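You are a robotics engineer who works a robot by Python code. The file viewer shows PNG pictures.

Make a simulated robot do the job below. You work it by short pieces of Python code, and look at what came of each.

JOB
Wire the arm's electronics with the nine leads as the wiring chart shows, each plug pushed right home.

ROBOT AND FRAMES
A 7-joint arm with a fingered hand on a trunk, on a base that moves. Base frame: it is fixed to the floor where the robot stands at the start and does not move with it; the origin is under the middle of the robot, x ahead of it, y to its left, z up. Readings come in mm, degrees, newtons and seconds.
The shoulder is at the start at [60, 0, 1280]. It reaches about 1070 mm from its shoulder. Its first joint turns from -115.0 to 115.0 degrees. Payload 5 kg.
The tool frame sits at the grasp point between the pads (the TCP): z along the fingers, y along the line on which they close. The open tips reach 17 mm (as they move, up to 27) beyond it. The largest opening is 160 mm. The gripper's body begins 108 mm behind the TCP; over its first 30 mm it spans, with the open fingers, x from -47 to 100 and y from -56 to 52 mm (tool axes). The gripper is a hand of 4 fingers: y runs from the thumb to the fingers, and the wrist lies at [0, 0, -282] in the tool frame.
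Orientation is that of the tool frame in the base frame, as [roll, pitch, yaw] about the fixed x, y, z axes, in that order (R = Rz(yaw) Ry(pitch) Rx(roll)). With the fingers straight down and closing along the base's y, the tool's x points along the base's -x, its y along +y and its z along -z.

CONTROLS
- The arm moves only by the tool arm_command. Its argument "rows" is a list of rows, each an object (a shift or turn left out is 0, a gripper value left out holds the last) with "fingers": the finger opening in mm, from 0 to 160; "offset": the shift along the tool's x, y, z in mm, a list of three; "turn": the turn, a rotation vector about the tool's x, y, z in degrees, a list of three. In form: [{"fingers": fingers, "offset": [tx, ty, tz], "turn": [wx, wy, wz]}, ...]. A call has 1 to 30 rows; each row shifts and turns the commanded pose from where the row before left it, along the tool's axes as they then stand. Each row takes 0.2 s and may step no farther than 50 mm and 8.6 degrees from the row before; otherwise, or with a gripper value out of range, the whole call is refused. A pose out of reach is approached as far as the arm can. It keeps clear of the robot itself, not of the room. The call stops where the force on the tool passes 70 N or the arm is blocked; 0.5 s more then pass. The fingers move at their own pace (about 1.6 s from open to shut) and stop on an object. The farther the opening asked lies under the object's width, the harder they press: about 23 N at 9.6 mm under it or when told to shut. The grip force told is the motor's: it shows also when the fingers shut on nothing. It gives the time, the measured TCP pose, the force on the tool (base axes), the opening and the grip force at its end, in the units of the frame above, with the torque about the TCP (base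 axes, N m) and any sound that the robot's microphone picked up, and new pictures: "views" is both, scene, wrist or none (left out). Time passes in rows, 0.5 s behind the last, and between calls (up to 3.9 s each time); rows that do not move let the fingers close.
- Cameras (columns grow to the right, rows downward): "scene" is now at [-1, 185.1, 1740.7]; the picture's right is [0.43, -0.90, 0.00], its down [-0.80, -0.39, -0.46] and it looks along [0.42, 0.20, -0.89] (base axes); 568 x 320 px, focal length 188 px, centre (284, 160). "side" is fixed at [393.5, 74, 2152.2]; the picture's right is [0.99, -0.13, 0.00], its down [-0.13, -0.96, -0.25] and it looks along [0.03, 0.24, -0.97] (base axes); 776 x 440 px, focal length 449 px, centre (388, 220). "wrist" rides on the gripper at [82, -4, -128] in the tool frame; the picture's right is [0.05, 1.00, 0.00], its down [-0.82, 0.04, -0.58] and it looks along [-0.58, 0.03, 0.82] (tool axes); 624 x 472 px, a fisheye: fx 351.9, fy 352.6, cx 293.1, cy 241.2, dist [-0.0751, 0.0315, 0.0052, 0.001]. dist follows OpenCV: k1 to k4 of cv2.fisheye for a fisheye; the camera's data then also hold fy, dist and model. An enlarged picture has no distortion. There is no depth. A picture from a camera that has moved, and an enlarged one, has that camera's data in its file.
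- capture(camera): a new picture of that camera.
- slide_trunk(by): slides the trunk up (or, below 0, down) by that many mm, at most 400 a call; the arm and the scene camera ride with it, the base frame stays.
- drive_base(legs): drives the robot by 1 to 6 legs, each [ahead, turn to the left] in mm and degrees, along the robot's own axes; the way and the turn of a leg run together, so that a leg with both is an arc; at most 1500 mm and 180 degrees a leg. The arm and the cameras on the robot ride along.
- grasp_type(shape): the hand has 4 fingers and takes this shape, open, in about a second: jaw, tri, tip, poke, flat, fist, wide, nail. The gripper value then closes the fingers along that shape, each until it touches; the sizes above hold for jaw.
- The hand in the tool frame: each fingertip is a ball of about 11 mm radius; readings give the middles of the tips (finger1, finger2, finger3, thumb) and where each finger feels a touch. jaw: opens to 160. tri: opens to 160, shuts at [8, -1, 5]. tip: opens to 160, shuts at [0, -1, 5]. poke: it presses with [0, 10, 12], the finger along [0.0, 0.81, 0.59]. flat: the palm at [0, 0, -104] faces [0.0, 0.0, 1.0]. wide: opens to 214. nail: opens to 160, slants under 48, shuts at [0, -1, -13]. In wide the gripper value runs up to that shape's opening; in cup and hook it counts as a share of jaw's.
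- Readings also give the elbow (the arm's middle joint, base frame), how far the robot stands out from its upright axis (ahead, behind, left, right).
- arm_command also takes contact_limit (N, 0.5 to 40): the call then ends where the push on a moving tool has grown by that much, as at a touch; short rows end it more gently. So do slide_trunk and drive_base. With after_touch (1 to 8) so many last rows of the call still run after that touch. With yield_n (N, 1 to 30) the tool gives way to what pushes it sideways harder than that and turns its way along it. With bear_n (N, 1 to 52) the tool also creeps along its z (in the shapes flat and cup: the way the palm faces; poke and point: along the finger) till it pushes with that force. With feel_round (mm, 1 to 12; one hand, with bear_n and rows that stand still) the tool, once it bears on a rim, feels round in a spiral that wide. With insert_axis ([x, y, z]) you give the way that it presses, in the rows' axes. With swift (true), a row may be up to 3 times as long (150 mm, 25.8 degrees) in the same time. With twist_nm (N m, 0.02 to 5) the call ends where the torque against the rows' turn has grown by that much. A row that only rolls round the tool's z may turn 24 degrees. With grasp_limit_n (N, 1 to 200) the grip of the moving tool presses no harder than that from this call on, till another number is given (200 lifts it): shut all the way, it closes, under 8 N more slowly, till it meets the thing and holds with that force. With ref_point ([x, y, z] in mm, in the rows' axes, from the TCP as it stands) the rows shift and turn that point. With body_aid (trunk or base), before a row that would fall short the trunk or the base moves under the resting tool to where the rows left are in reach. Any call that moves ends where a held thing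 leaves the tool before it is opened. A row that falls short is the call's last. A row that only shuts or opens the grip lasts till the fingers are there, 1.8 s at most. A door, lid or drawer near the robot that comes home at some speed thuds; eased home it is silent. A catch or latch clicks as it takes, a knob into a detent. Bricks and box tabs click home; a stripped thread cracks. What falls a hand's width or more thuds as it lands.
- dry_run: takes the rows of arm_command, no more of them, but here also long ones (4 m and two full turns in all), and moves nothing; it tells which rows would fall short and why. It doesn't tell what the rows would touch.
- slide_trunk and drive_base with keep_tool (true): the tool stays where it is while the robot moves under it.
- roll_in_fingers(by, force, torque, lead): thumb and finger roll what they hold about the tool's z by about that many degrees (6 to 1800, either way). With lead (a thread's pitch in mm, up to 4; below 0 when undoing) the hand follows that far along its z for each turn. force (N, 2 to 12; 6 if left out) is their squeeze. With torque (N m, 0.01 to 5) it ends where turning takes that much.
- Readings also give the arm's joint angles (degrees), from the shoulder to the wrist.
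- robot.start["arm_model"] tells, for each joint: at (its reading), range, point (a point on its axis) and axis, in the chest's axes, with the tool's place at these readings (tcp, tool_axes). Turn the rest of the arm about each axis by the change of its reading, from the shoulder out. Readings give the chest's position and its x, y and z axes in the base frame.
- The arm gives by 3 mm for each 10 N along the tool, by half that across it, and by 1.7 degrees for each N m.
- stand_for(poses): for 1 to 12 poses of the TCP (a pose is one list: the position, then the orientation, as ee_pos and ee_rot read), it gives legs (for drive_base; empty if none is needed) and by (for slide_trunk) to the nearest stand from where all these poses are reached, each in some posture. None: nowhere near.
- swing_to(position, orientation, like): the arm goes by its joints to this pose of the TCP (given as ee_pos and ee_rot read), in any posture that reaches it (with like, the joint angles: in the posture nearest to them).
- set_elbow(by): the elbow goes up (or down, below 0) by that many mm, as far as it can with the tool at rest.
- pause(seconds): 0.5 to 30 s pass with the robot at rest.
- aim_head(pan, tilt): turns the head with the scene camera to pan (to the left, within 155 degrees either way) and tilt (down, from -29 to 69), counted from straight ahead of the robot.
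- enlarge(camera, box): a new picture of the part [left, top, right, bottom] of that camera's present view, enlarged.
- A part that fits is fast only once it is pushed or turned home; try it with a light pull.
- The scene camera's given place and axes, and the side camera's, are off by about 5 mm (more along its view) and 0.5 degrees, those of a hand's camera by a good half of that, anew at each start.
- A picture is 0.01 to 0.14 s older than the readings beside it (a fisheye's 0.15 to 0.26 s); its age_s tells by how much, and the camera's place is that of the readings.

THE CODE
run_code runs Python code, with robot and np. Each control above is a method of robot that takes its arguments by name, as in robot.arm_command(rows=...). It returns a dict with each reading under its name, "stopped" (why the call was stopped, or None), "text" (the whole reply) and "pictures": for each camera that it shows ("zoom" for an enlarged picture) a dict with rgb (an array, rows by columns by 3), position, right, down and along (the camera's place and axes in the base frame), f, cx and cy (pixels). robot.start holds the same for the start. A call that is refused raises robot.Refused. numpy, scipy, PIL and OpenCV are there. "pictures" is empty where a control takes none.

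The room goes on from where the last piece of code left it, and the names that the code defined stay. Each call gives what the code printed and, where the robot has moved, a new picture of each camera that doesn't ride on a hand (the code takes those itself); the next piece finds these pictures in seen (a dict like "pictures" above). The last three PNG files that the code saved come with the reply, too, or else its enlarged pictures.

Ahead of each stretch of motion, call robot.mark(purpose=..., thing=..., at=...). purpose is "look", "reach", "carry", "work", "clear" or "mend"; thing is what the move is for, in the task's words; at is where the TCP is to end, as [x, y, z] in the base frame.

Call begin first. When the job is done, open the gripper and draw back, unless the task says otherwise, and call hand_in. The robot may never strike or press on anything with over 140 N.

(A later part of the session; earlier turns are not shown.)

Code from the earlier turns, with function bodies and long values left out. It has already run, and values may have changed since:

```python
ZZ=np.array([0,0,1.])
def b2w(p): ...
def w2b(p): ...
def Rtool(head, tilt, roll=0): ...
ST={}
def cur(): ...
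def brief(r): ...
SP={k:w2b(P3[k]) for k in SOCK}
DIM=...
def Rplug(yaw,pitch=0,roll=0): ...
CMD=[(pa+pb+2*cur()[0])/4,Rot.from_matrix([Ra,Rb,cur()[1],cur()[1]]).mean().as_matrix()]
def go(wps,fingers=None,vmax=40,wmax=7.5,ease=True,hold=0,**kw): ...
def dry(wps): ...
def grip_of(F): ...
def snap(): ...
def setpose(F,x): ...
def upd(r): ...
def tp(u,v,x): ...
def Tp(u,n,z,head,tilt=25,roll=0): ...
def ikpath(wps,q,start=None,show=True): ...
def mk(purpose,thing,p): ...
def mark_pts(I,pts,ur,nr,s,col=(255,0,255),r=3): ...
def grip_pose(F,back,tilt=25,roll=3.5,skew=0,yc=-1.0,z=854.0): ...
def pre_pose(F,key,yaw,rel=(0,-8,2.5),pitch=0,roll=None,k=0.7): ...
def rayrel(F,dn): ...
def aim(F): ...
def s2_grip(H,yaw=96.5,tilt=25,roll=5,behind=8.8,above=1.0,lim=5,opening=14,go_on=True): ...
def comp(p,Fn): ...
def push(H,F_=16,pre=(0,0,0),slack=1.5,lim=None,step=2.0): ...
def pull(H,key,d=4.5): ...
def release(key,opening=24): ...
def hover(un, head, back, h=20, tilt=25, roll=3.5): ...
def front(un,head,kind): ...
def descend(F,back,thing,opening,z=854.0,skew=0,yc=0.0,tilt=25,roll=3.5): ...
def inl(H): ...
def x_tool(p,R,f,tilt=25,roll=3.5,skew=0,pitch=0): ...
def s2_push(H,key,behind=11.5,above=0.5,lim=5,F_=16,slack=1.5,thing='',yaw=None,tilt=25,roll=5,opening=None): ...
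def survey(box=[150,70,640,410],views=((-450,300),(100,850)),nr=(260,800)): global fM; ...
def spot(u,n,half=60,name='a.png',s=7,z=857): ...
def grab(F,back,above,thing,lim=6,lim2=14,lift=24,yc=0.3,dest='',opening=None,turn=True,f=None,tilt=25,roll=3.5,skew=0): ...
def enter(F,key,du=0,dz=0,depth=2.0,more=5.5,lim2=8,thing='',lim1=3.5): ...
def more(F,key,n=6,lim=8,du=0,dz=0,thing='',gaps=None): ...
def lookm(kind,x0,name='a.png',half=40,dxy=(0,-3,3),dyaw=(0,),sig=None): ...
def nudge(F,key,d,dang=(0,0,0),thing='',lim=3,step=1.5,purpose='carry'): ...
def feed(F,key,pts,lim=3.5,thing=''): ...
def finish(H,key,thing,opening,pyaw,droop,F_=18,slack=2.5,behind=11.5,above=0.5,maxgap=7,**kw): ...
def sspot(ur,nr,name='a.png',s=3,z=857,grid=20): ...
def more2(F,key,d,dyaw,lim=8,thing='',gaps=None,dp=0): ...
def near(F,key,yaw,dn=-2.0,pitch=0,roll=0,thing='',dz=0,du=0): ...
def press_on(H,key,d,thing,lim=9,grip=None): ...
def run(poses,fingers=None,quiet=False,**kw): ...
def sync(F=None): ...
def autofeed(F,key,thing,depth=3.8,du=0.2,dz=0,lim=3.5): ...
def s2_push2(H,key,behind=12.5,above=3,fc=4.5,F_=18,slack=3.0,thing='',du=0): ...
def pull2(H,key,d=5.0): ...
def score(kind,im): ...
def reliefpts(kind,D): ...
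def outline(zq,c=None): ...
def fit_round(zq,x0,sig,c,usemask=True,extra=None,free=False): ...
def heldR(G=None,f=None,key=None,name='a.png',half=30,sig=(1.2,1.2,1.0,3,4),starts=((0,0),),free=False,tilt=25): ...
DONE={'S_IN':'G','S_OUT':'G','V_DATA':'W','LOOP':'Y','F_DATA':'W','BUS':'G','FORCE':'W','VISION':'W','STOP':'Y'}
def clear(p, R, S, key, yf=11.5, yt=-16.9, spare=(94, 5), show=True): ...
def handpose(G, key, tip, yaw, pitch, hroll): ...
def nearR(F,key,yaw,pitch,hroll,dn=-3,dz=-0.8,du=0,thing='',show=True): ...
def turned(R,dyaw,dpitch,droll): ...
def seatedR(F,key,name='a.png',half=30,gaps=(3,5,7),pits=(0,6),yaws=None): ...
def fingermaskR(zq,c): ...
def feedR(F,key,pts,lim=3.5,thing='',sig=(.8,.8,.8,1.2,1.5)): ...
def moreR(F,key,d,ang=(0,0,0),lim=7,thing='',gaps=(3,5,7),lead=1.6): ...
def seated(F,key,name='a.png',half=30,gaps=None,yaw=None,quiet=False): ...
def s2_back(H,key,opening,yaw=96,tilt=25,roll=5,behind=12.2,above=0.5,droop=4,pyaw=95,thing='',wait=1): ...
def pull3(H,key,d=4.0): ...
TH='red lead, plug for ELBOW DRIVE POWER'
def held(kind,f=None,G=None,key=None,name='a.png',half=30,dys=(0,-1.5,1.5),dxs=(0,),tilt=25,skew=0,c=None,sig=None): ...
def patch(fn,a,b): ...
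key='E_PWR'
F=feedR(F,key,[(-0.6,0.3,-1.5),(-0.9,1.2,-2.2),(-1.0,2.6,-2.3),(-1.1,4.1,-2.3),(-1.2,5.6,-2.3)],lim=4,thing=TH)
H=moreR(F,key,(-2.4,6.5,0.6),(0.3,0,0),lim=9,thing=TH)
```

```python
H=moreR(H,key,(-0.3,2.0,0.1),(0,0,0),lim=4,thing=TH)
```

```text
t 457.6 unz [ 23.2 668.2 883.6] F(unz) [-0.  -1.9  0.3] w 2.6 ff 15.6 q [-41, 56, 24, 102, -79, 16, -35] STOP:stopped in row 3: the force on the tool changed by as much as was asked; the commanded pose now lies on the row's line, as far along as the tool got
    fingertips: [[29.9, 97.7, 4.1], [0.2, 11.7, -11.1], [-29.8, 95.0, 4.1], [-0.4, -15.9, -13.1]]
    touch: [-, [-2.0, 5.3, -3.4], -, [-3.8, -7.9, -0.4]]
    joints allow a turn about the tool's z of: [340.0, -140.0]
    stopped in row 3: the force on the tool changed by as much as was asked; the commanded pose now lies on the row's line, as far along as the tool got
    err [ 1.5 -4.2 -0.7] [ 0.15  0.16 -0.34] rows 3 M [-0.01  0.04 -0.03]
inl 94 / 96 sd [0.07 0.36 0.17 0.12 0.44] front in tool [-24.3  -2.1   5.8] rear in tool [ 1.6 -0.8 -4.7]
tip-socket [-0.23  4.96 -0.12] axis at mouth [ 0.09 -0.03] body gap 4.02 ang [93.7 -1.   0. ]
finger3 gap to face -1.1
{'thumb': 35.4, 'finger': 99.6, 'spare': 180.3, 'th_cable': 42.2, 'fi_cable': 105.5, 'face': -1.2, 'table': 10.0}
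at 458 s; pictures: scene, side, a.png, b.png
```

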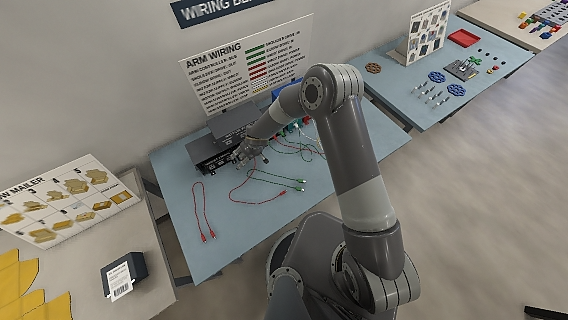

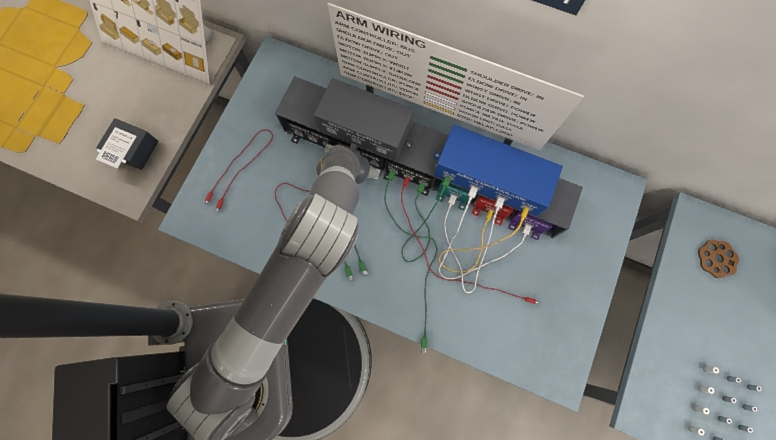

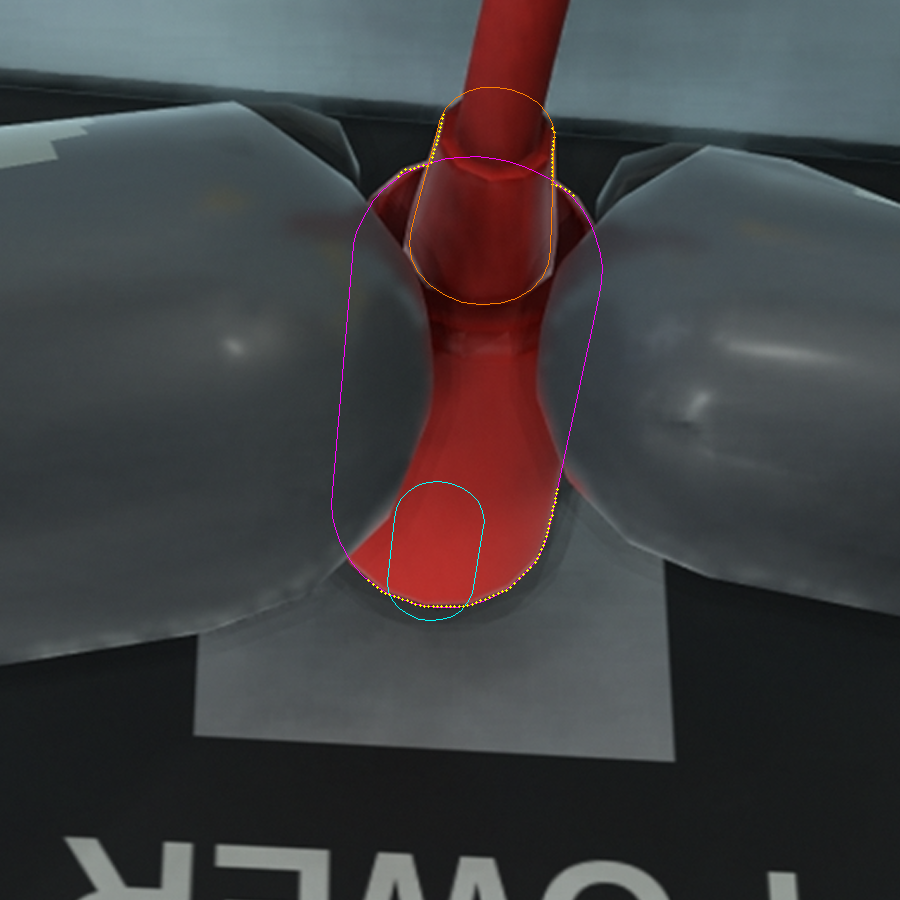

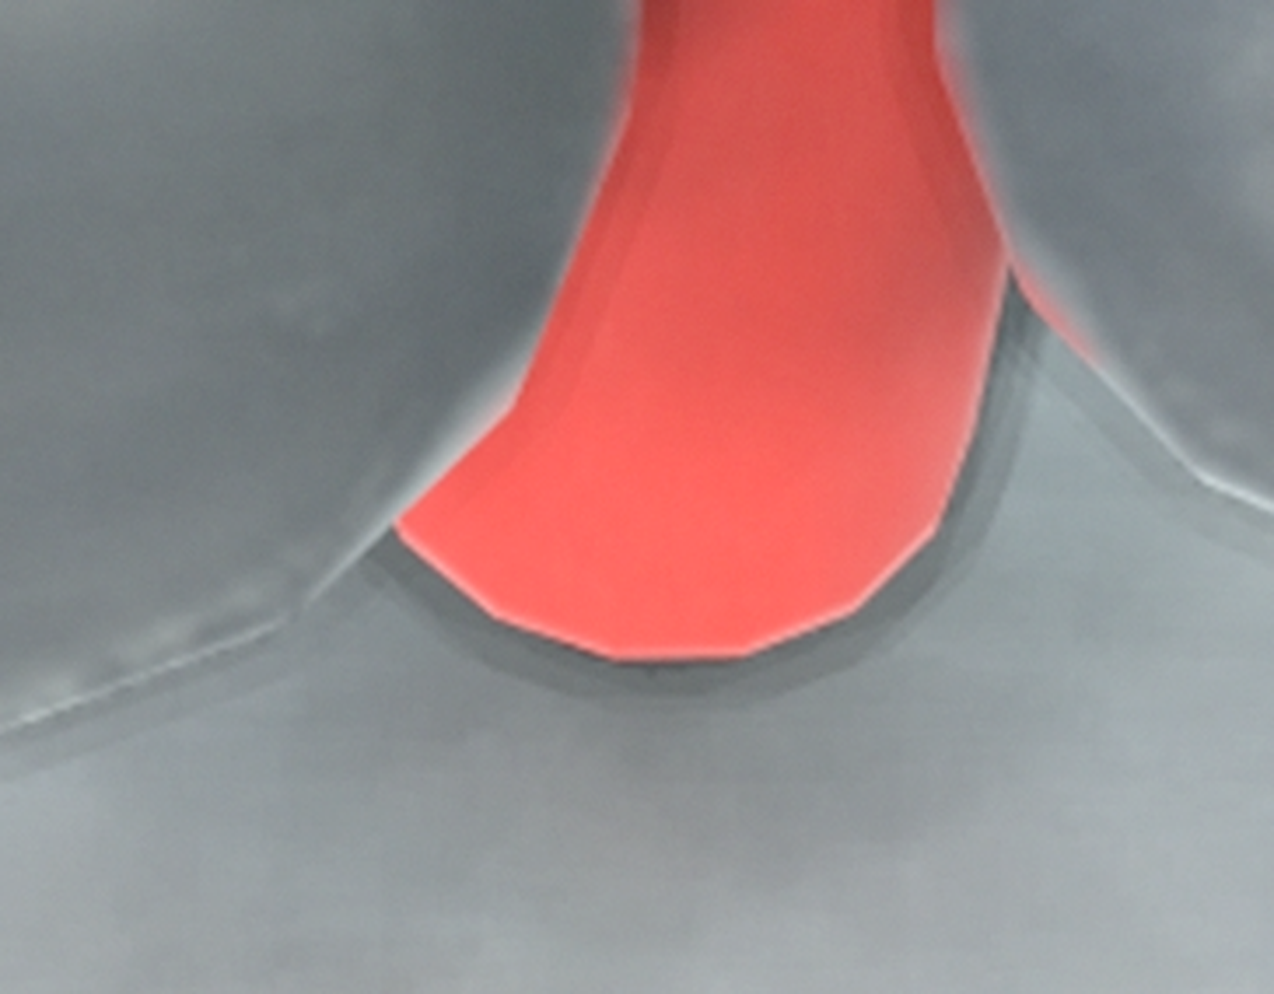

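```python
print(w2b(CMD[0]),w2b(cur()[0]))
```

```text
[ 23.24398477 668.17109873 883.6       ] [ 23.24398477 668.17109873 883.6       ]
at 458 s; pictures: none, as the robot has not moved
```

```python
H=s2_back(H,key,11,yaw=91.5,roll=2,pyaw=93.7,droop=1.5,behind=12,above=4.5,thing=TH,wait=2)
```

```text
back by [-0.  -9.8 -5. ]
t 460.0 unz [ 22.7 659.  877.4] F(unz) [-0.1  0.2 -0.2] w 11.7 ff 0.1 q [-46, 54, 18, 106, -116, 12, 11] 
    mean force: [0.53, 0.44, -0.19]
    fingertips: [[31.0, 125.6, -15.1], [-0.4, 15.8, -13.1], [-30.7, 122.9, -11.4], [0.1, -19.2, -12.9]]
    joints allow a turn about the tool's z of: [230.0, -240.0]
    err [-0.5  1.2 -1.2] [-0.28 -0.1   0.01] rows 8 M [ 0.03 -0.02  0.01]
inl 184 / 190 sd [0.04 0.33 0.12 0.1  0.29] front in tool [-34.2   1.3   6.1] rear in tool [-8.8  0.8 -5.7]
tip-socket [-0.13  4.69  0.05] axis at mouth [0.09 0.07] body gap 4.30 ang [92.8 -0.2  0. ]
finger3 gap to face 7.3
at 460 s; pictures: scene, side, a.png, b.png
```

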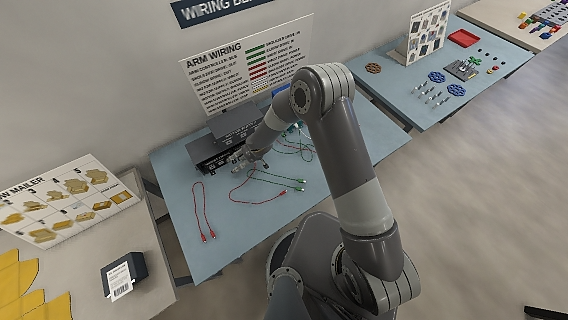

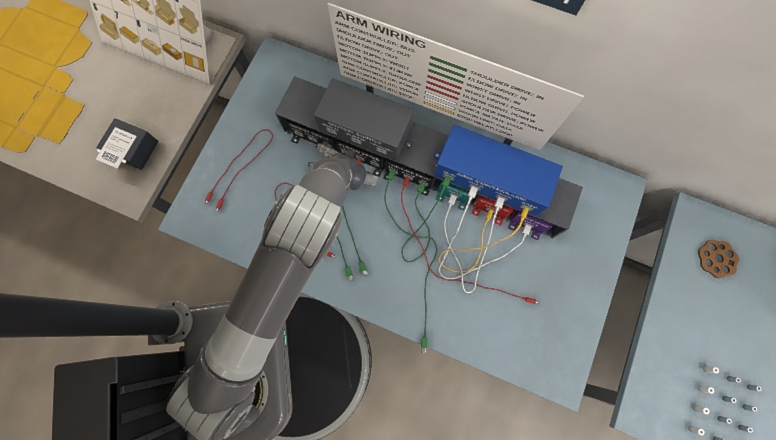

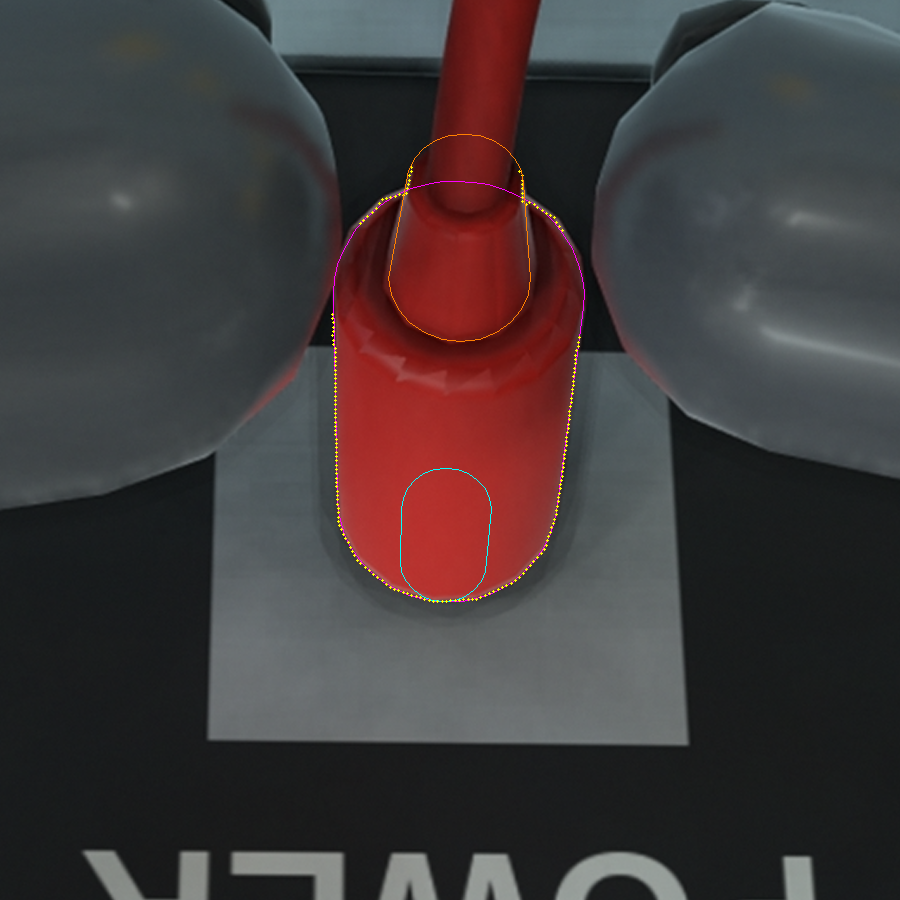

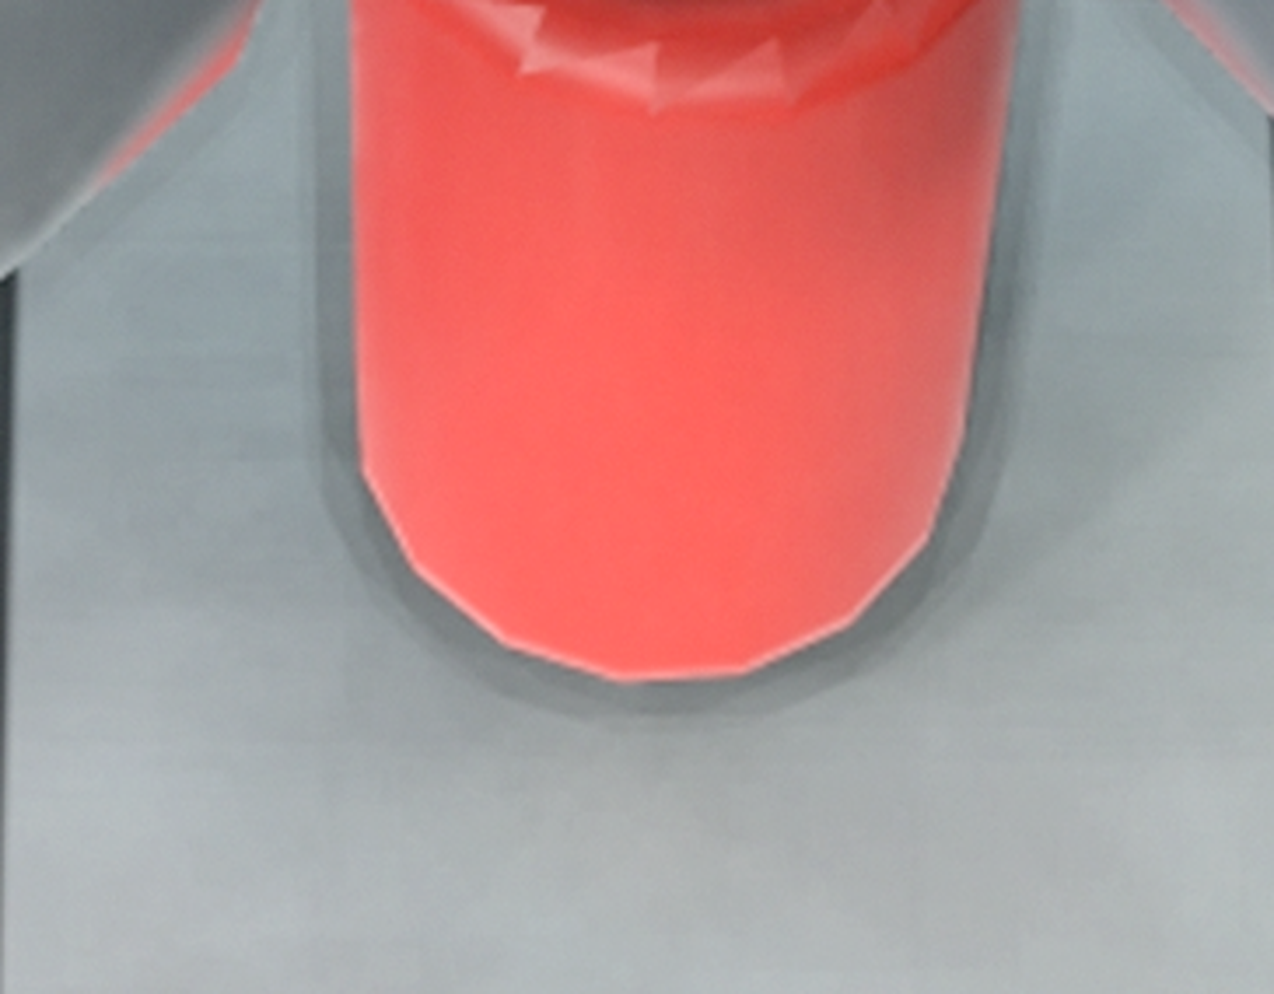

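```python
H=s2_push2(H,key,behind=11.3,above=4,fc=3.3,F_=18,slack=3.2,thing=TH)
print(H['snap'])
if H['snap']:
    H=pull3(H,key)
```

```text
shift [-2.2 -0.4  1.3] straighten [-1.9  0.   0.2] gap 4.3
closed 5.4 11.6 [[29.9, 123.3, -13.2], [0.1, 9.6, -14.6], [-30.2, 120.2, -11.1], [0.5, -15.3, -15.5]] None
t 463.2 unz [ 21.2 664.2 880.9] F(unz) [  2.1 -16.2   0.3] w 4.3 ff 0.1 q [-49, 54, 15, 105, -109, 10, 8] 
    fingertips: [[30.0, 122.1, -13.9], [0.8, 11.9, -12.2], [-29.9, 122.6, -12.9], [0.0, -13.7, -14.1]]
    touch: [-, -, -, [-6.5, -6.4, -3.0]]
    joints allow a turn about the tool's z of: [230.0, -240.0]
    heard: snap
    err [ 1.8 -5.6 -0.1] [-0.38 -0.01 -0.15] rows 9 M [ 0.1  -0.01 -0.1 ]
inl 78 / 78 sd [0.07 0.53 0.15 1.16 4.19] front in tool [-32.2  -1.7   8.3] rear in tool [-6.3 -0.2 -2.2]
tip-socket [0.12 9.68 0.48] axis at mouth [-0.18  0.06] body gap -0.69 ang [88.2  2.5  0. ]
finger3 gap to face 2.2
True
t 464.4 unz [ 18.7 660.9 880. ] F(unz) [1.1 0.5 1.9] w 1.1 ff 3.3 q [-47, 54, 17, 106, -113, 12, 10] 
    mean force: [0.9, 0.04, 1.1]
    fingertips: [[29.9, 114.6, -6.4], [0.6, 9.4, -13.2], [-30.0, 114.1, -6.6], [-0.6, -14.0, -14.0]]
    touch: [-, [-0.1, 0.0, -4.2], -, [-6.7, -5.3, -3.1]]
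    joints allow a turn about the tool's z of: [230.0, -240.0]
    err [-0.7  0.2 -1. ] [-0.28  0.08 -0.01] rows 5 M [ 0.04 -0.01 -0.02]
inl 73 / 73 sd [0.08 0.6  0.13 1.29 4.2 ] front in tool [-34.1  -3.4   9.4] rear in tool [-8.2 -1.4 -0.9]
tip-socket [0.25 9.07 0.51] axis at mouth [-0.17  0.05] body gap -0.09 ang [87.3  2.9  0. ]
finger3 gap to face 2.5
at 464 s; pictures: scene, side, b.png, a.png
```

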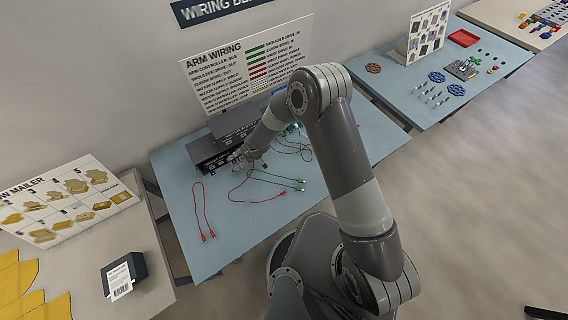

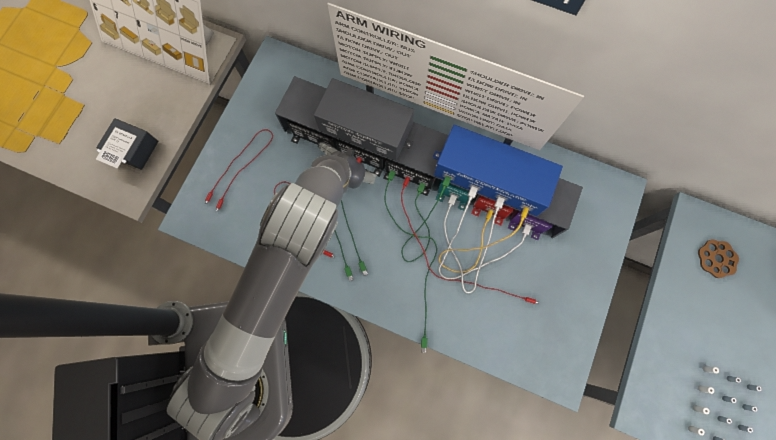

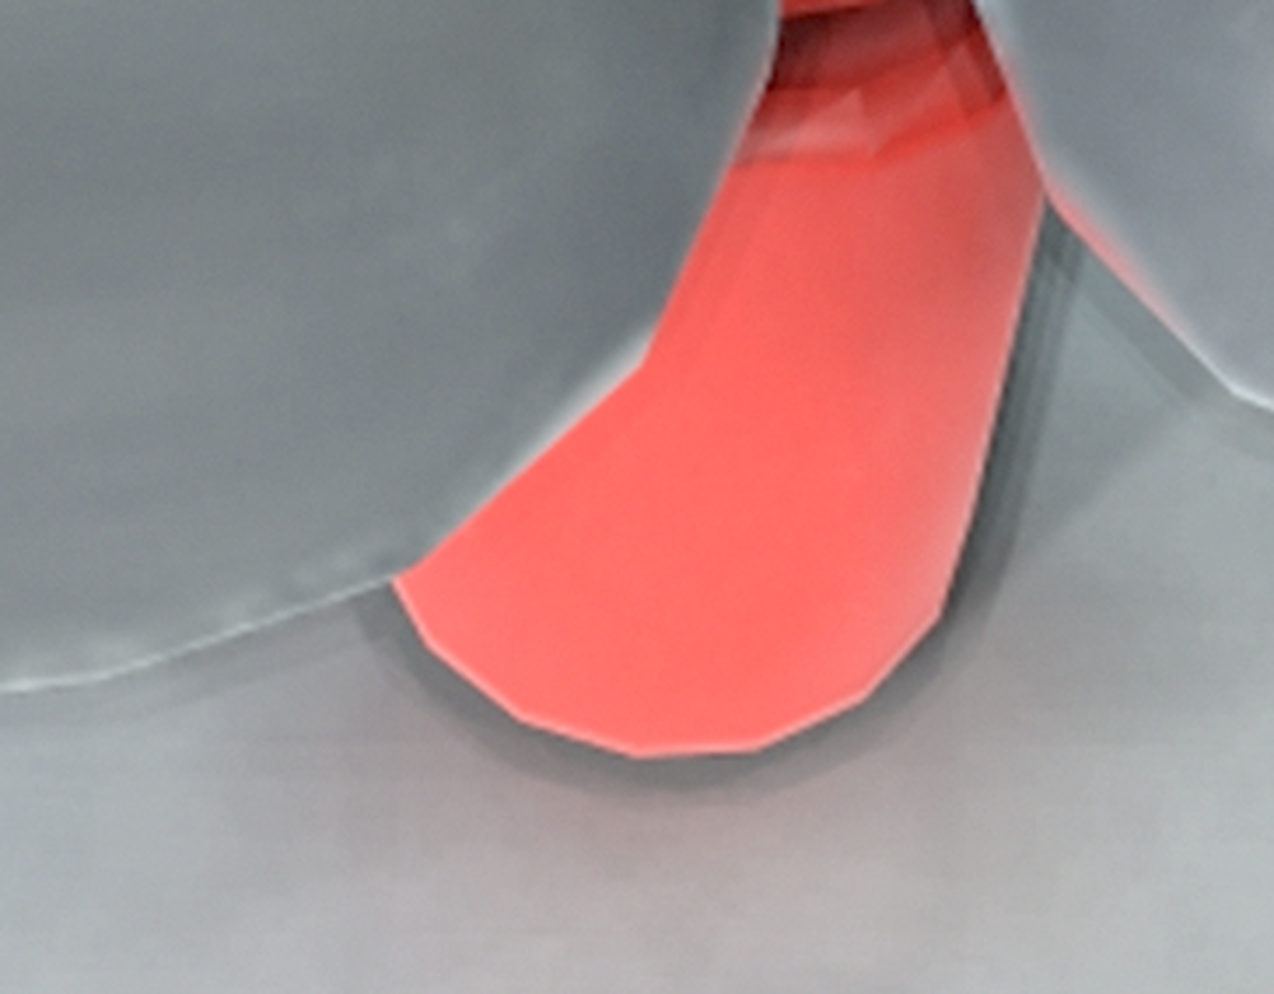

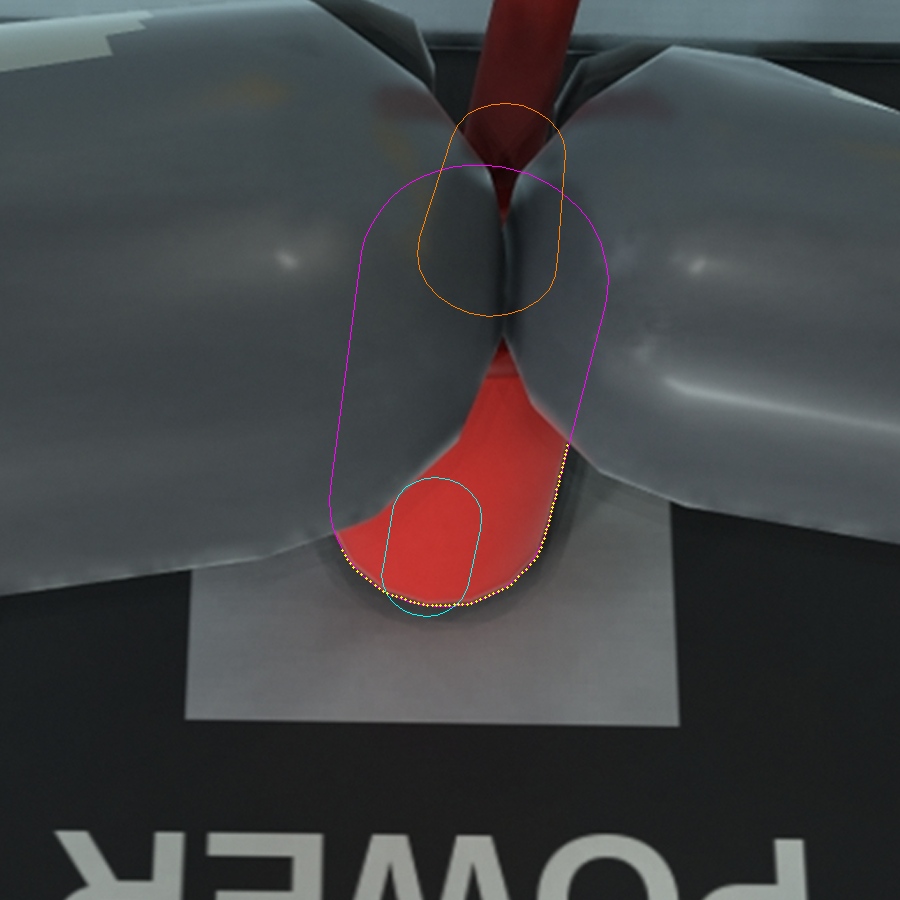

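```python
release('ELBOW DRIVE POWER',16)
H=seated(H,key,gaps=(0.3,2.5),yaw=90); DONE['E_PWR']='R'
brief(ST)
```

```text
inl 137 / 169 sd [0.04 0.29 0.13 0.11 0.36] front in tool [-39.7  -6.2  33. ] rear in tool [-13.6  -4.5  22.9]
tip-socket [0.17 8.58 0.66] axis at mouth [-0.13  0.12] body gap 0.40 ang [88.   3.6  0. ]
finger3 gap to face 21.4
t 466.3 unz [ 16.7 647.6 899.8] F(unz) [-0.8  0.2  0. ] w 16.2 ff 0.2 q [-46, 51, 18, 110, -114, 12, 10] 
    fingertips: [[30.7, 124.6, -14.9], [-0.8, 17.7, -12.4], [-30.0, 124.2, -14.1], [0.5, -20.9, -14.5]]
    joints allow a turn about the tool's z of: [230.0, -240.0]
at 466 s; pictures: scene, side, a.png
```

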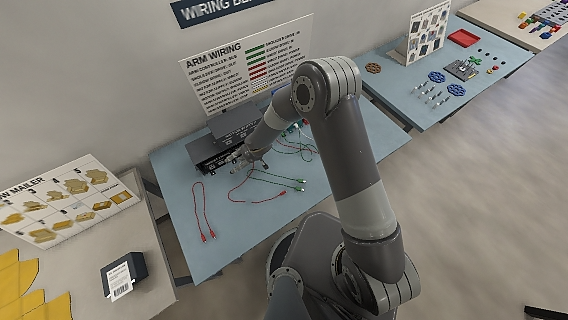

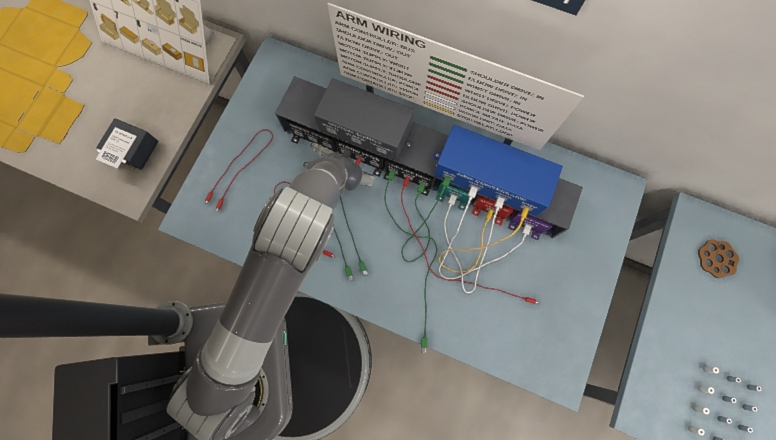

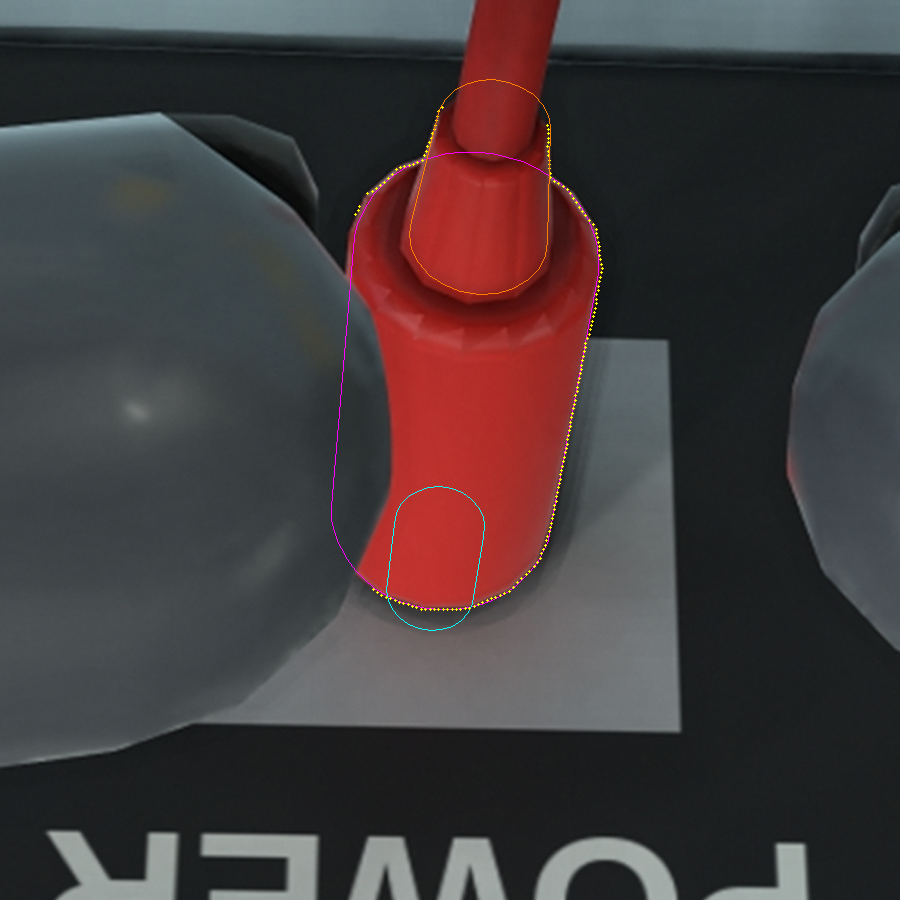

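```python
survey(views=((-100,750),),nr=(220,760))
zc=spot(401,290,50,'a.png',8)
```

```text
at 466 s; pictures: b.png, a.png
```

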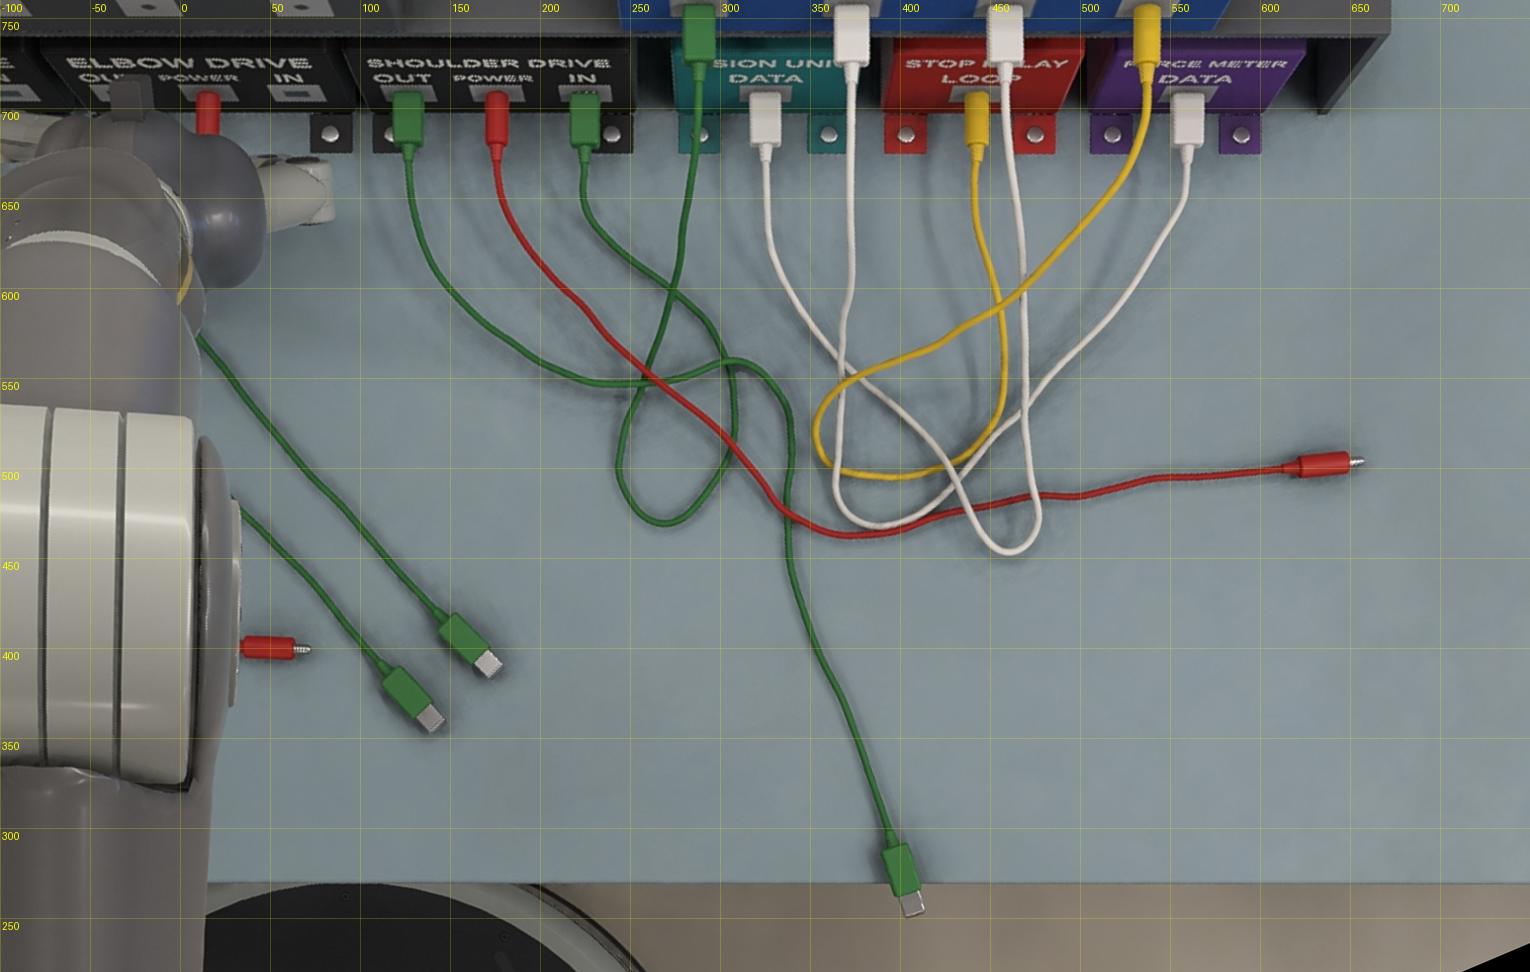

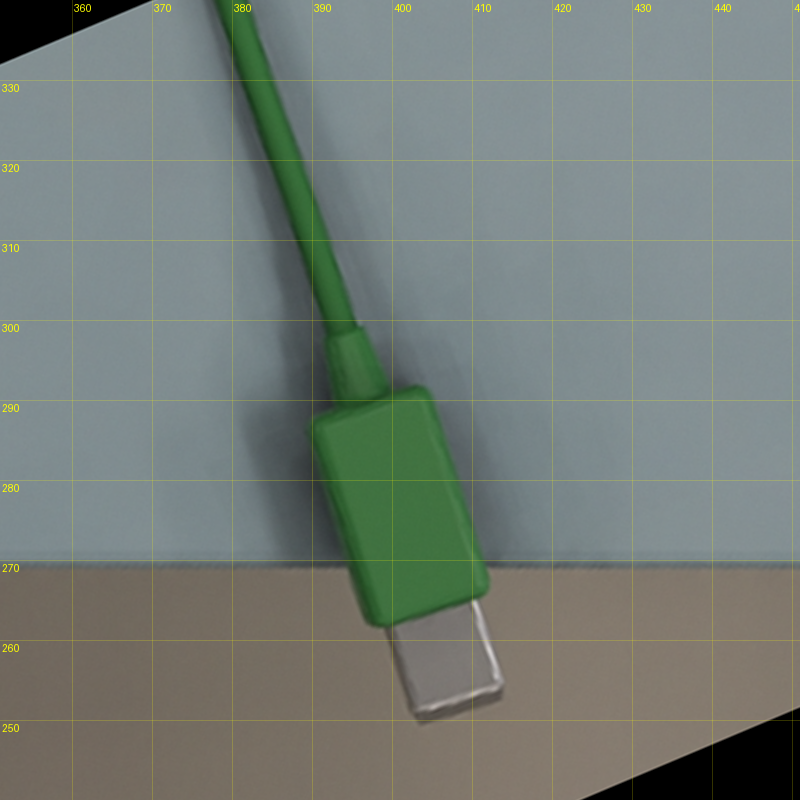

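```python
sync(H)
un,hd=(401,277),287
hv=hover(un,hd,24,roll=2.5)
w=[Tp(35,600,950,100),Tp(130,500,985,150),Tp(260,390,975,215),Tp(375,305,925,275),hv]
w2=[Tp(385,300,910,280),Tp(330,390,925,225),Tp(200,520,925,150),Tp(90,610,905,102),Tp(72,655,888,95)]
dry(w); dry(w+w2)
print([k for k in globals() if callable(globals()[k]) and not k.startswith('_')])
```

```text
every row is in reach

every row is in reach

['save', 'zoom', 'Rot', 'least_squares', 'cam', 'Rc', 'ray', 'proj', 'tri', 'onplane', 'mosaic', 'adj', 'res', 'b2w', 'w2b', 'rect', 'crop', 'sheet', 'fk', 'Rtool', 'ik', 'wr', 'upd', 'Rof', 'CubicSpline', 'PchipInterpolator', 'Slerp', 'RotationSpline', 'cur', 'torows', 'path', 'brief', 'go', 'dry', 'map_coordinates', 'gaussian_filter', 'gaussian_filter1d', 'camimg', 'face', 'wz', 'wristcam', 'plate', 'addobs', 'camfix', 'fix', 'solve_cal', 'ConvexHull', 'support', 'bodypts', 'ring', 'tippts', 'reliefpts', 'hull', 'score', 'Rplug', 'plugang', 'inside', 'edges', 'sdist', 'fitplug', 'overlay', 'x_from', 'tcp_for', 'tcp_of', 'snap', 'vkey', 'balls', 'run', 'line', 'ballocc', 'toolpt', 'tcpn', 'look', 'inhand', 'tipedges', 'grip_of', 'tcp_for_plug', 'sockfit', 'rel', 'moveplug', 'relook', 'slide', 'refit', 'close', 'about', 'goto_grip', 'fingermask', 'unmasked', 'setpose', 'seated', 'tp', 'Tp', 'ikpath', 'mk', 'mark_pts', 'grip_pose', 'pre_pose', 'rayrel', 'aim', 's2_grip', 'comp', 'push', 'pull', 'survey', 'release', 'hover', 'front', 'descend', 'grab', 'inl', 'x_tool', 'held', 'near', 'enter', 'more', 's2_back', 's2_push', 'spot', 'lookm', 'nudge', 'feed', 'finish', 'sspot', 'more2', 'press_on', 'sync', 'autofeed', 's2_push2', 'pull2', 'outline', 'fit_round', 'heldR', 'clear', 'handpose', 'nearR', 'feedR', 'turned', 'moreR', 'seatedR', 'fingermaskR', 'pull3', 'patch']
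at 466 s; pictures: scene, side
```

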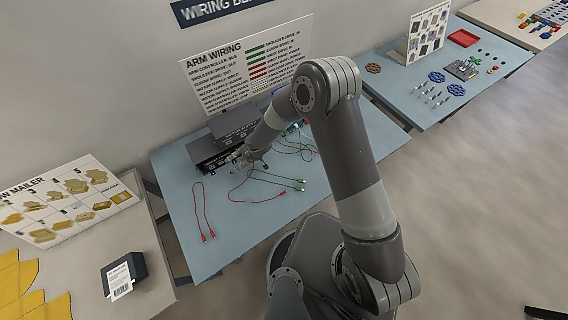

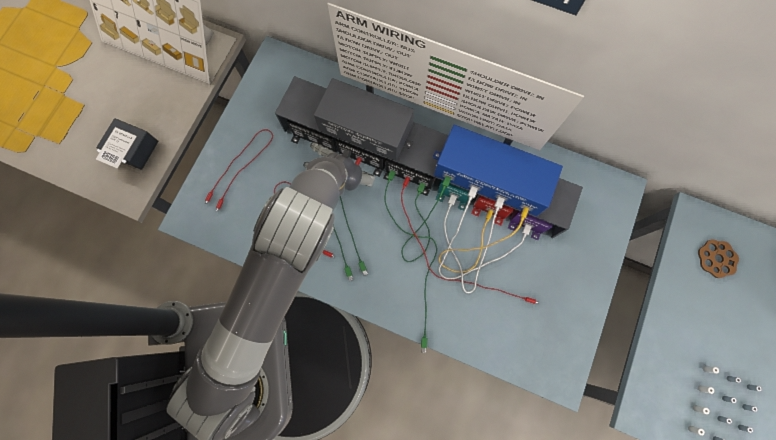

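```python
def prelook(key,kind,back,above,rolls,yaw=95,depth=6,yf=None,yt=None):
    Lt=DIM[kind]['Lt']; W=DIM[kind].get('W',13)
    for r in rolls:
        a=Rplug(yaw,0,0)[:,0]; P=b2w(SP[key]+[0,depth,0])-a*Lt; R=Rtool(yaw,25,r); p=P-a*back-ZZ*above
        print(key,'roll',r,end=' '); clear(p,R,SP[key],key,yf=yf or 14.5,yt=yt or -18.5)
print(DIM)
prelook('E_IN','G',24,0.4,(0,1.5,2.5,3.5,5))
DONE2=dict(DONE); DONE['E_IN']='G'; prelook('E_OUT','G',25,0.4,(0,1.5,2.5,3.5)); del DONE['E_IN']
TH='green lead, plug for ELBOW DRIVE IN'; key='E_IN'
hv=hover(un,hd,24,roll=3.2); w[-1]=hv
mk('reach',TH,hv[0]); r=go(w,fingers=23,vmax=40,hold=2)
F=lookm('G',front(un,hd,'G'))
```

```text
{'G': {'L': 28, 'W': 16, 'H': 13, 'r': 2, 'Lt': 12.0, 'Wt': 11.4, 'Ht': 8, 'Lc': 11.0, 'ch': 0.5}, 'W': {'L': 27.6, 'W': 17.15, 'H': 10, 'r': 2, 'Lt': 7.0, 'Wt': 12.1, 'Ht': 4.5, 'Lc': 6.8, 'ch': 0.12}, 'R': {'L': 28, 'W': 13, 'H': 13, 'r': 1.5, 'Lt': 9, 'Wt': 5.3, 'Ht': 5.5, 'Lc': 7.7, 'ch': 1.2}, 'Y': {'L': 28.0, 'W': 13.1, 'H': 13.1, 'r': 1.5, 'Lt': 13, 'Wt': 3.5, 'Ht': 3.5, 'Lc': 11.8, 'ch': 0.9}}
E_IN roll 0 {'thumb': 2.2, 'finger': 5.5, 'spare': 28.8, 'th_cable': 8.7, 'fi_cable': 4.2, 'face': -1.6, 'table': 7.8}
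E_IN roll 1.5 {'thumb': 1.2, 'finger': 6.3, 'spare': 29.0, 'th_cable': 7.6, 'fi_cable': 5.3, 'face': -1.7, 'table': 10.3}
E_IN roll 2.5 {'thumb': 0.5, 'finger': 6.8, 'spare': 29.2, 'th_cable': 6.8, 'fi_cable': 6.1, 'face': -1.7, 'table': 11.9}
E_IN roll 3.5 {'thumb': -0.1, 'finger': 7.3, 'spare': 29.5, 'th_cable': 6.1, 'fi_cable': 6.9, 'face': -1.7, 'table': 13.6}
E_IN roll 5 {'thumb': -1.1, 'finger': 8.2, 'spare': 29.8, 'th_cable': 5.1, 'fi_cable': 8.0, 'face': -1.7, 'table': 16.0}
E_OUT roll 0 {'thumb': 0.8, 'finger': 42.8, 'spare': 123.2, 'th_cable': 2.9, 'fi_cable': 46.4, 'face': -0.6, 'table': 7.8}
E_OUT roll 1.5 {'thumb': -0.1, 'finger': 42.6, 'spare': 123.0, 'th_cable': 1.7, 'fi_cable': 46.2, 'face': -0.7, 'table': 10.3}
E_OUT roll 2.5 {'thumb': -0.7, 'finger': 42.5, 'spare': 122.8, 'th_cable': 1.0, 'fi_cable': 46.0, 'face': -0.7, 'table': 11.9}
E_OUT roll 3.5 {'thumb': -1.3, 'finger': 42.3, 'spare': 122.6, 'th_cable': 0.2, 'fi_cable': 45.9, 'face': -0.7, 'table': 13.6}
t 472.5 unz [397.4 290.1 878.7] F(unz) [ 0.   0.7 -0.3] w 22.8 ff 0.2 q [-52, 59, -37, 113, -151, -36, -148] 
    mean force: [0.32, -0.36, -0.64]
    fingertips: [[30.7, 124.6, -14.9], [0.5, 22.4, -12.0], [-30.6, 124.5, -14.8], [0.1, -23.8, -14.5]]
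    joints allow a turn about the tool's z of: [340.0, -30.0]
    err [-0.1  1.6  4.7] [-0.17 -0.3   0.23] rows 30 M [ 0.02 -0.02 -0.01]
inl 164 x [406.6 261.9 858.3 287.5  -0.5   0.2] tcp [396.8 287.9 879.4] back 27.9 y at grip 0.3
at 472 s; pictures: scene, side, a.png
```

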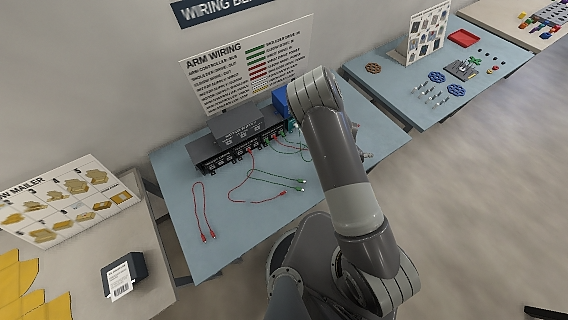

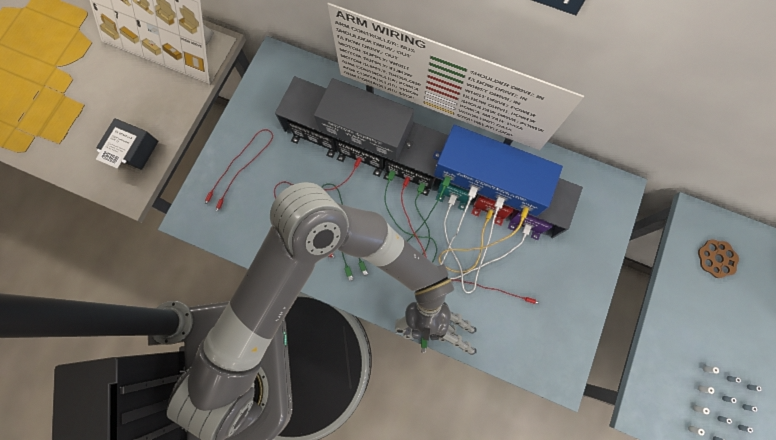

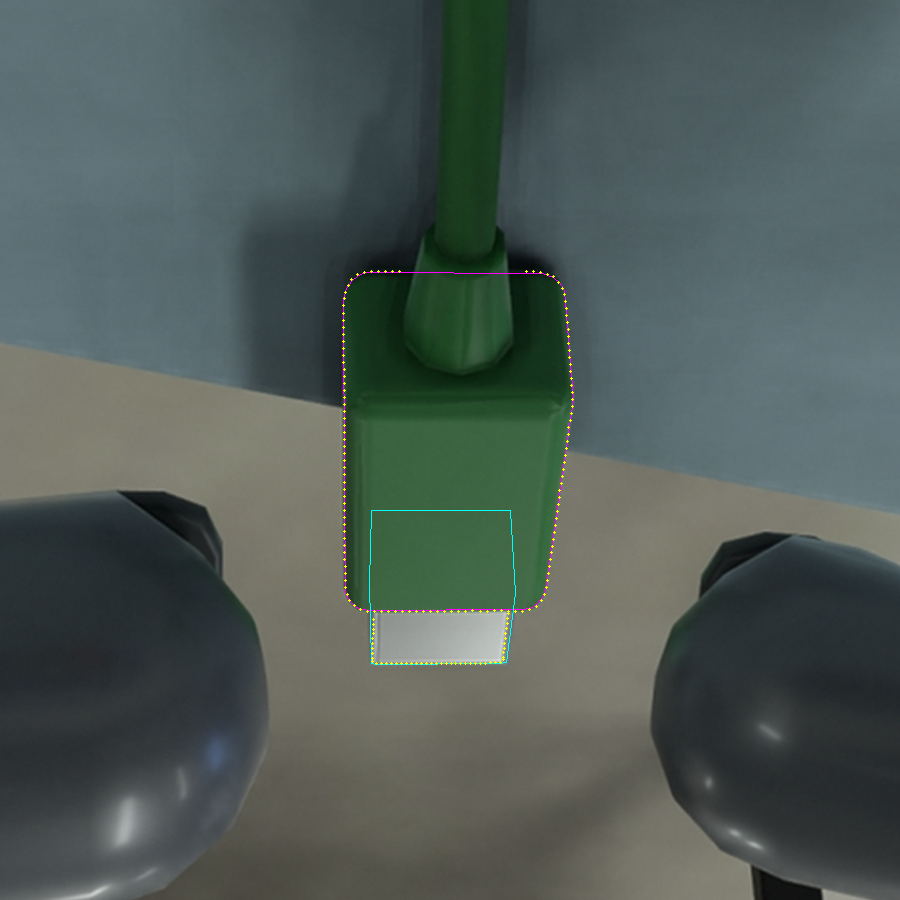

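```python
sync(F)
F=descend(F,24.5,TH,23,z=857.5,roll=2.6)
```

```text
t 473.9 unz [400.9 287.4 854.6] F(unz) [-0.1 -0.3  0. ] w 22.8 ff 0.0 q [-50, 62, -35, 111, -150, -34, -149] 
    fingertips: [[30.7, 124.6, -14.9], [0.5, 22.4, -12.0], [-30.6, 124.5, -14.8], [0.1, -23.8, -14.5]]
    joints allow a turn about the tool's z of: [340.0, -30.0]
    err [ 1.4  1.  -2.9] [-0.24 -0.    0.03] rows 6 M [ 0.02 -0.01  0.02]
G fit [406.62 263.07 857.47 287.26  -0.56   0.05] sd [0.11 0.27 0.14 0.12 0.19 0.29] n 174 med 0.2
tcp cam [401.1 287.1 855.2] front in tool [-23.2  -2.    8.3] axis in tool [-0.901 -0.007  0.434]
back 24.6 y at grip -1.8 axis above tcp 2.3
at 474 s; pictures: scene, side, a.png
```

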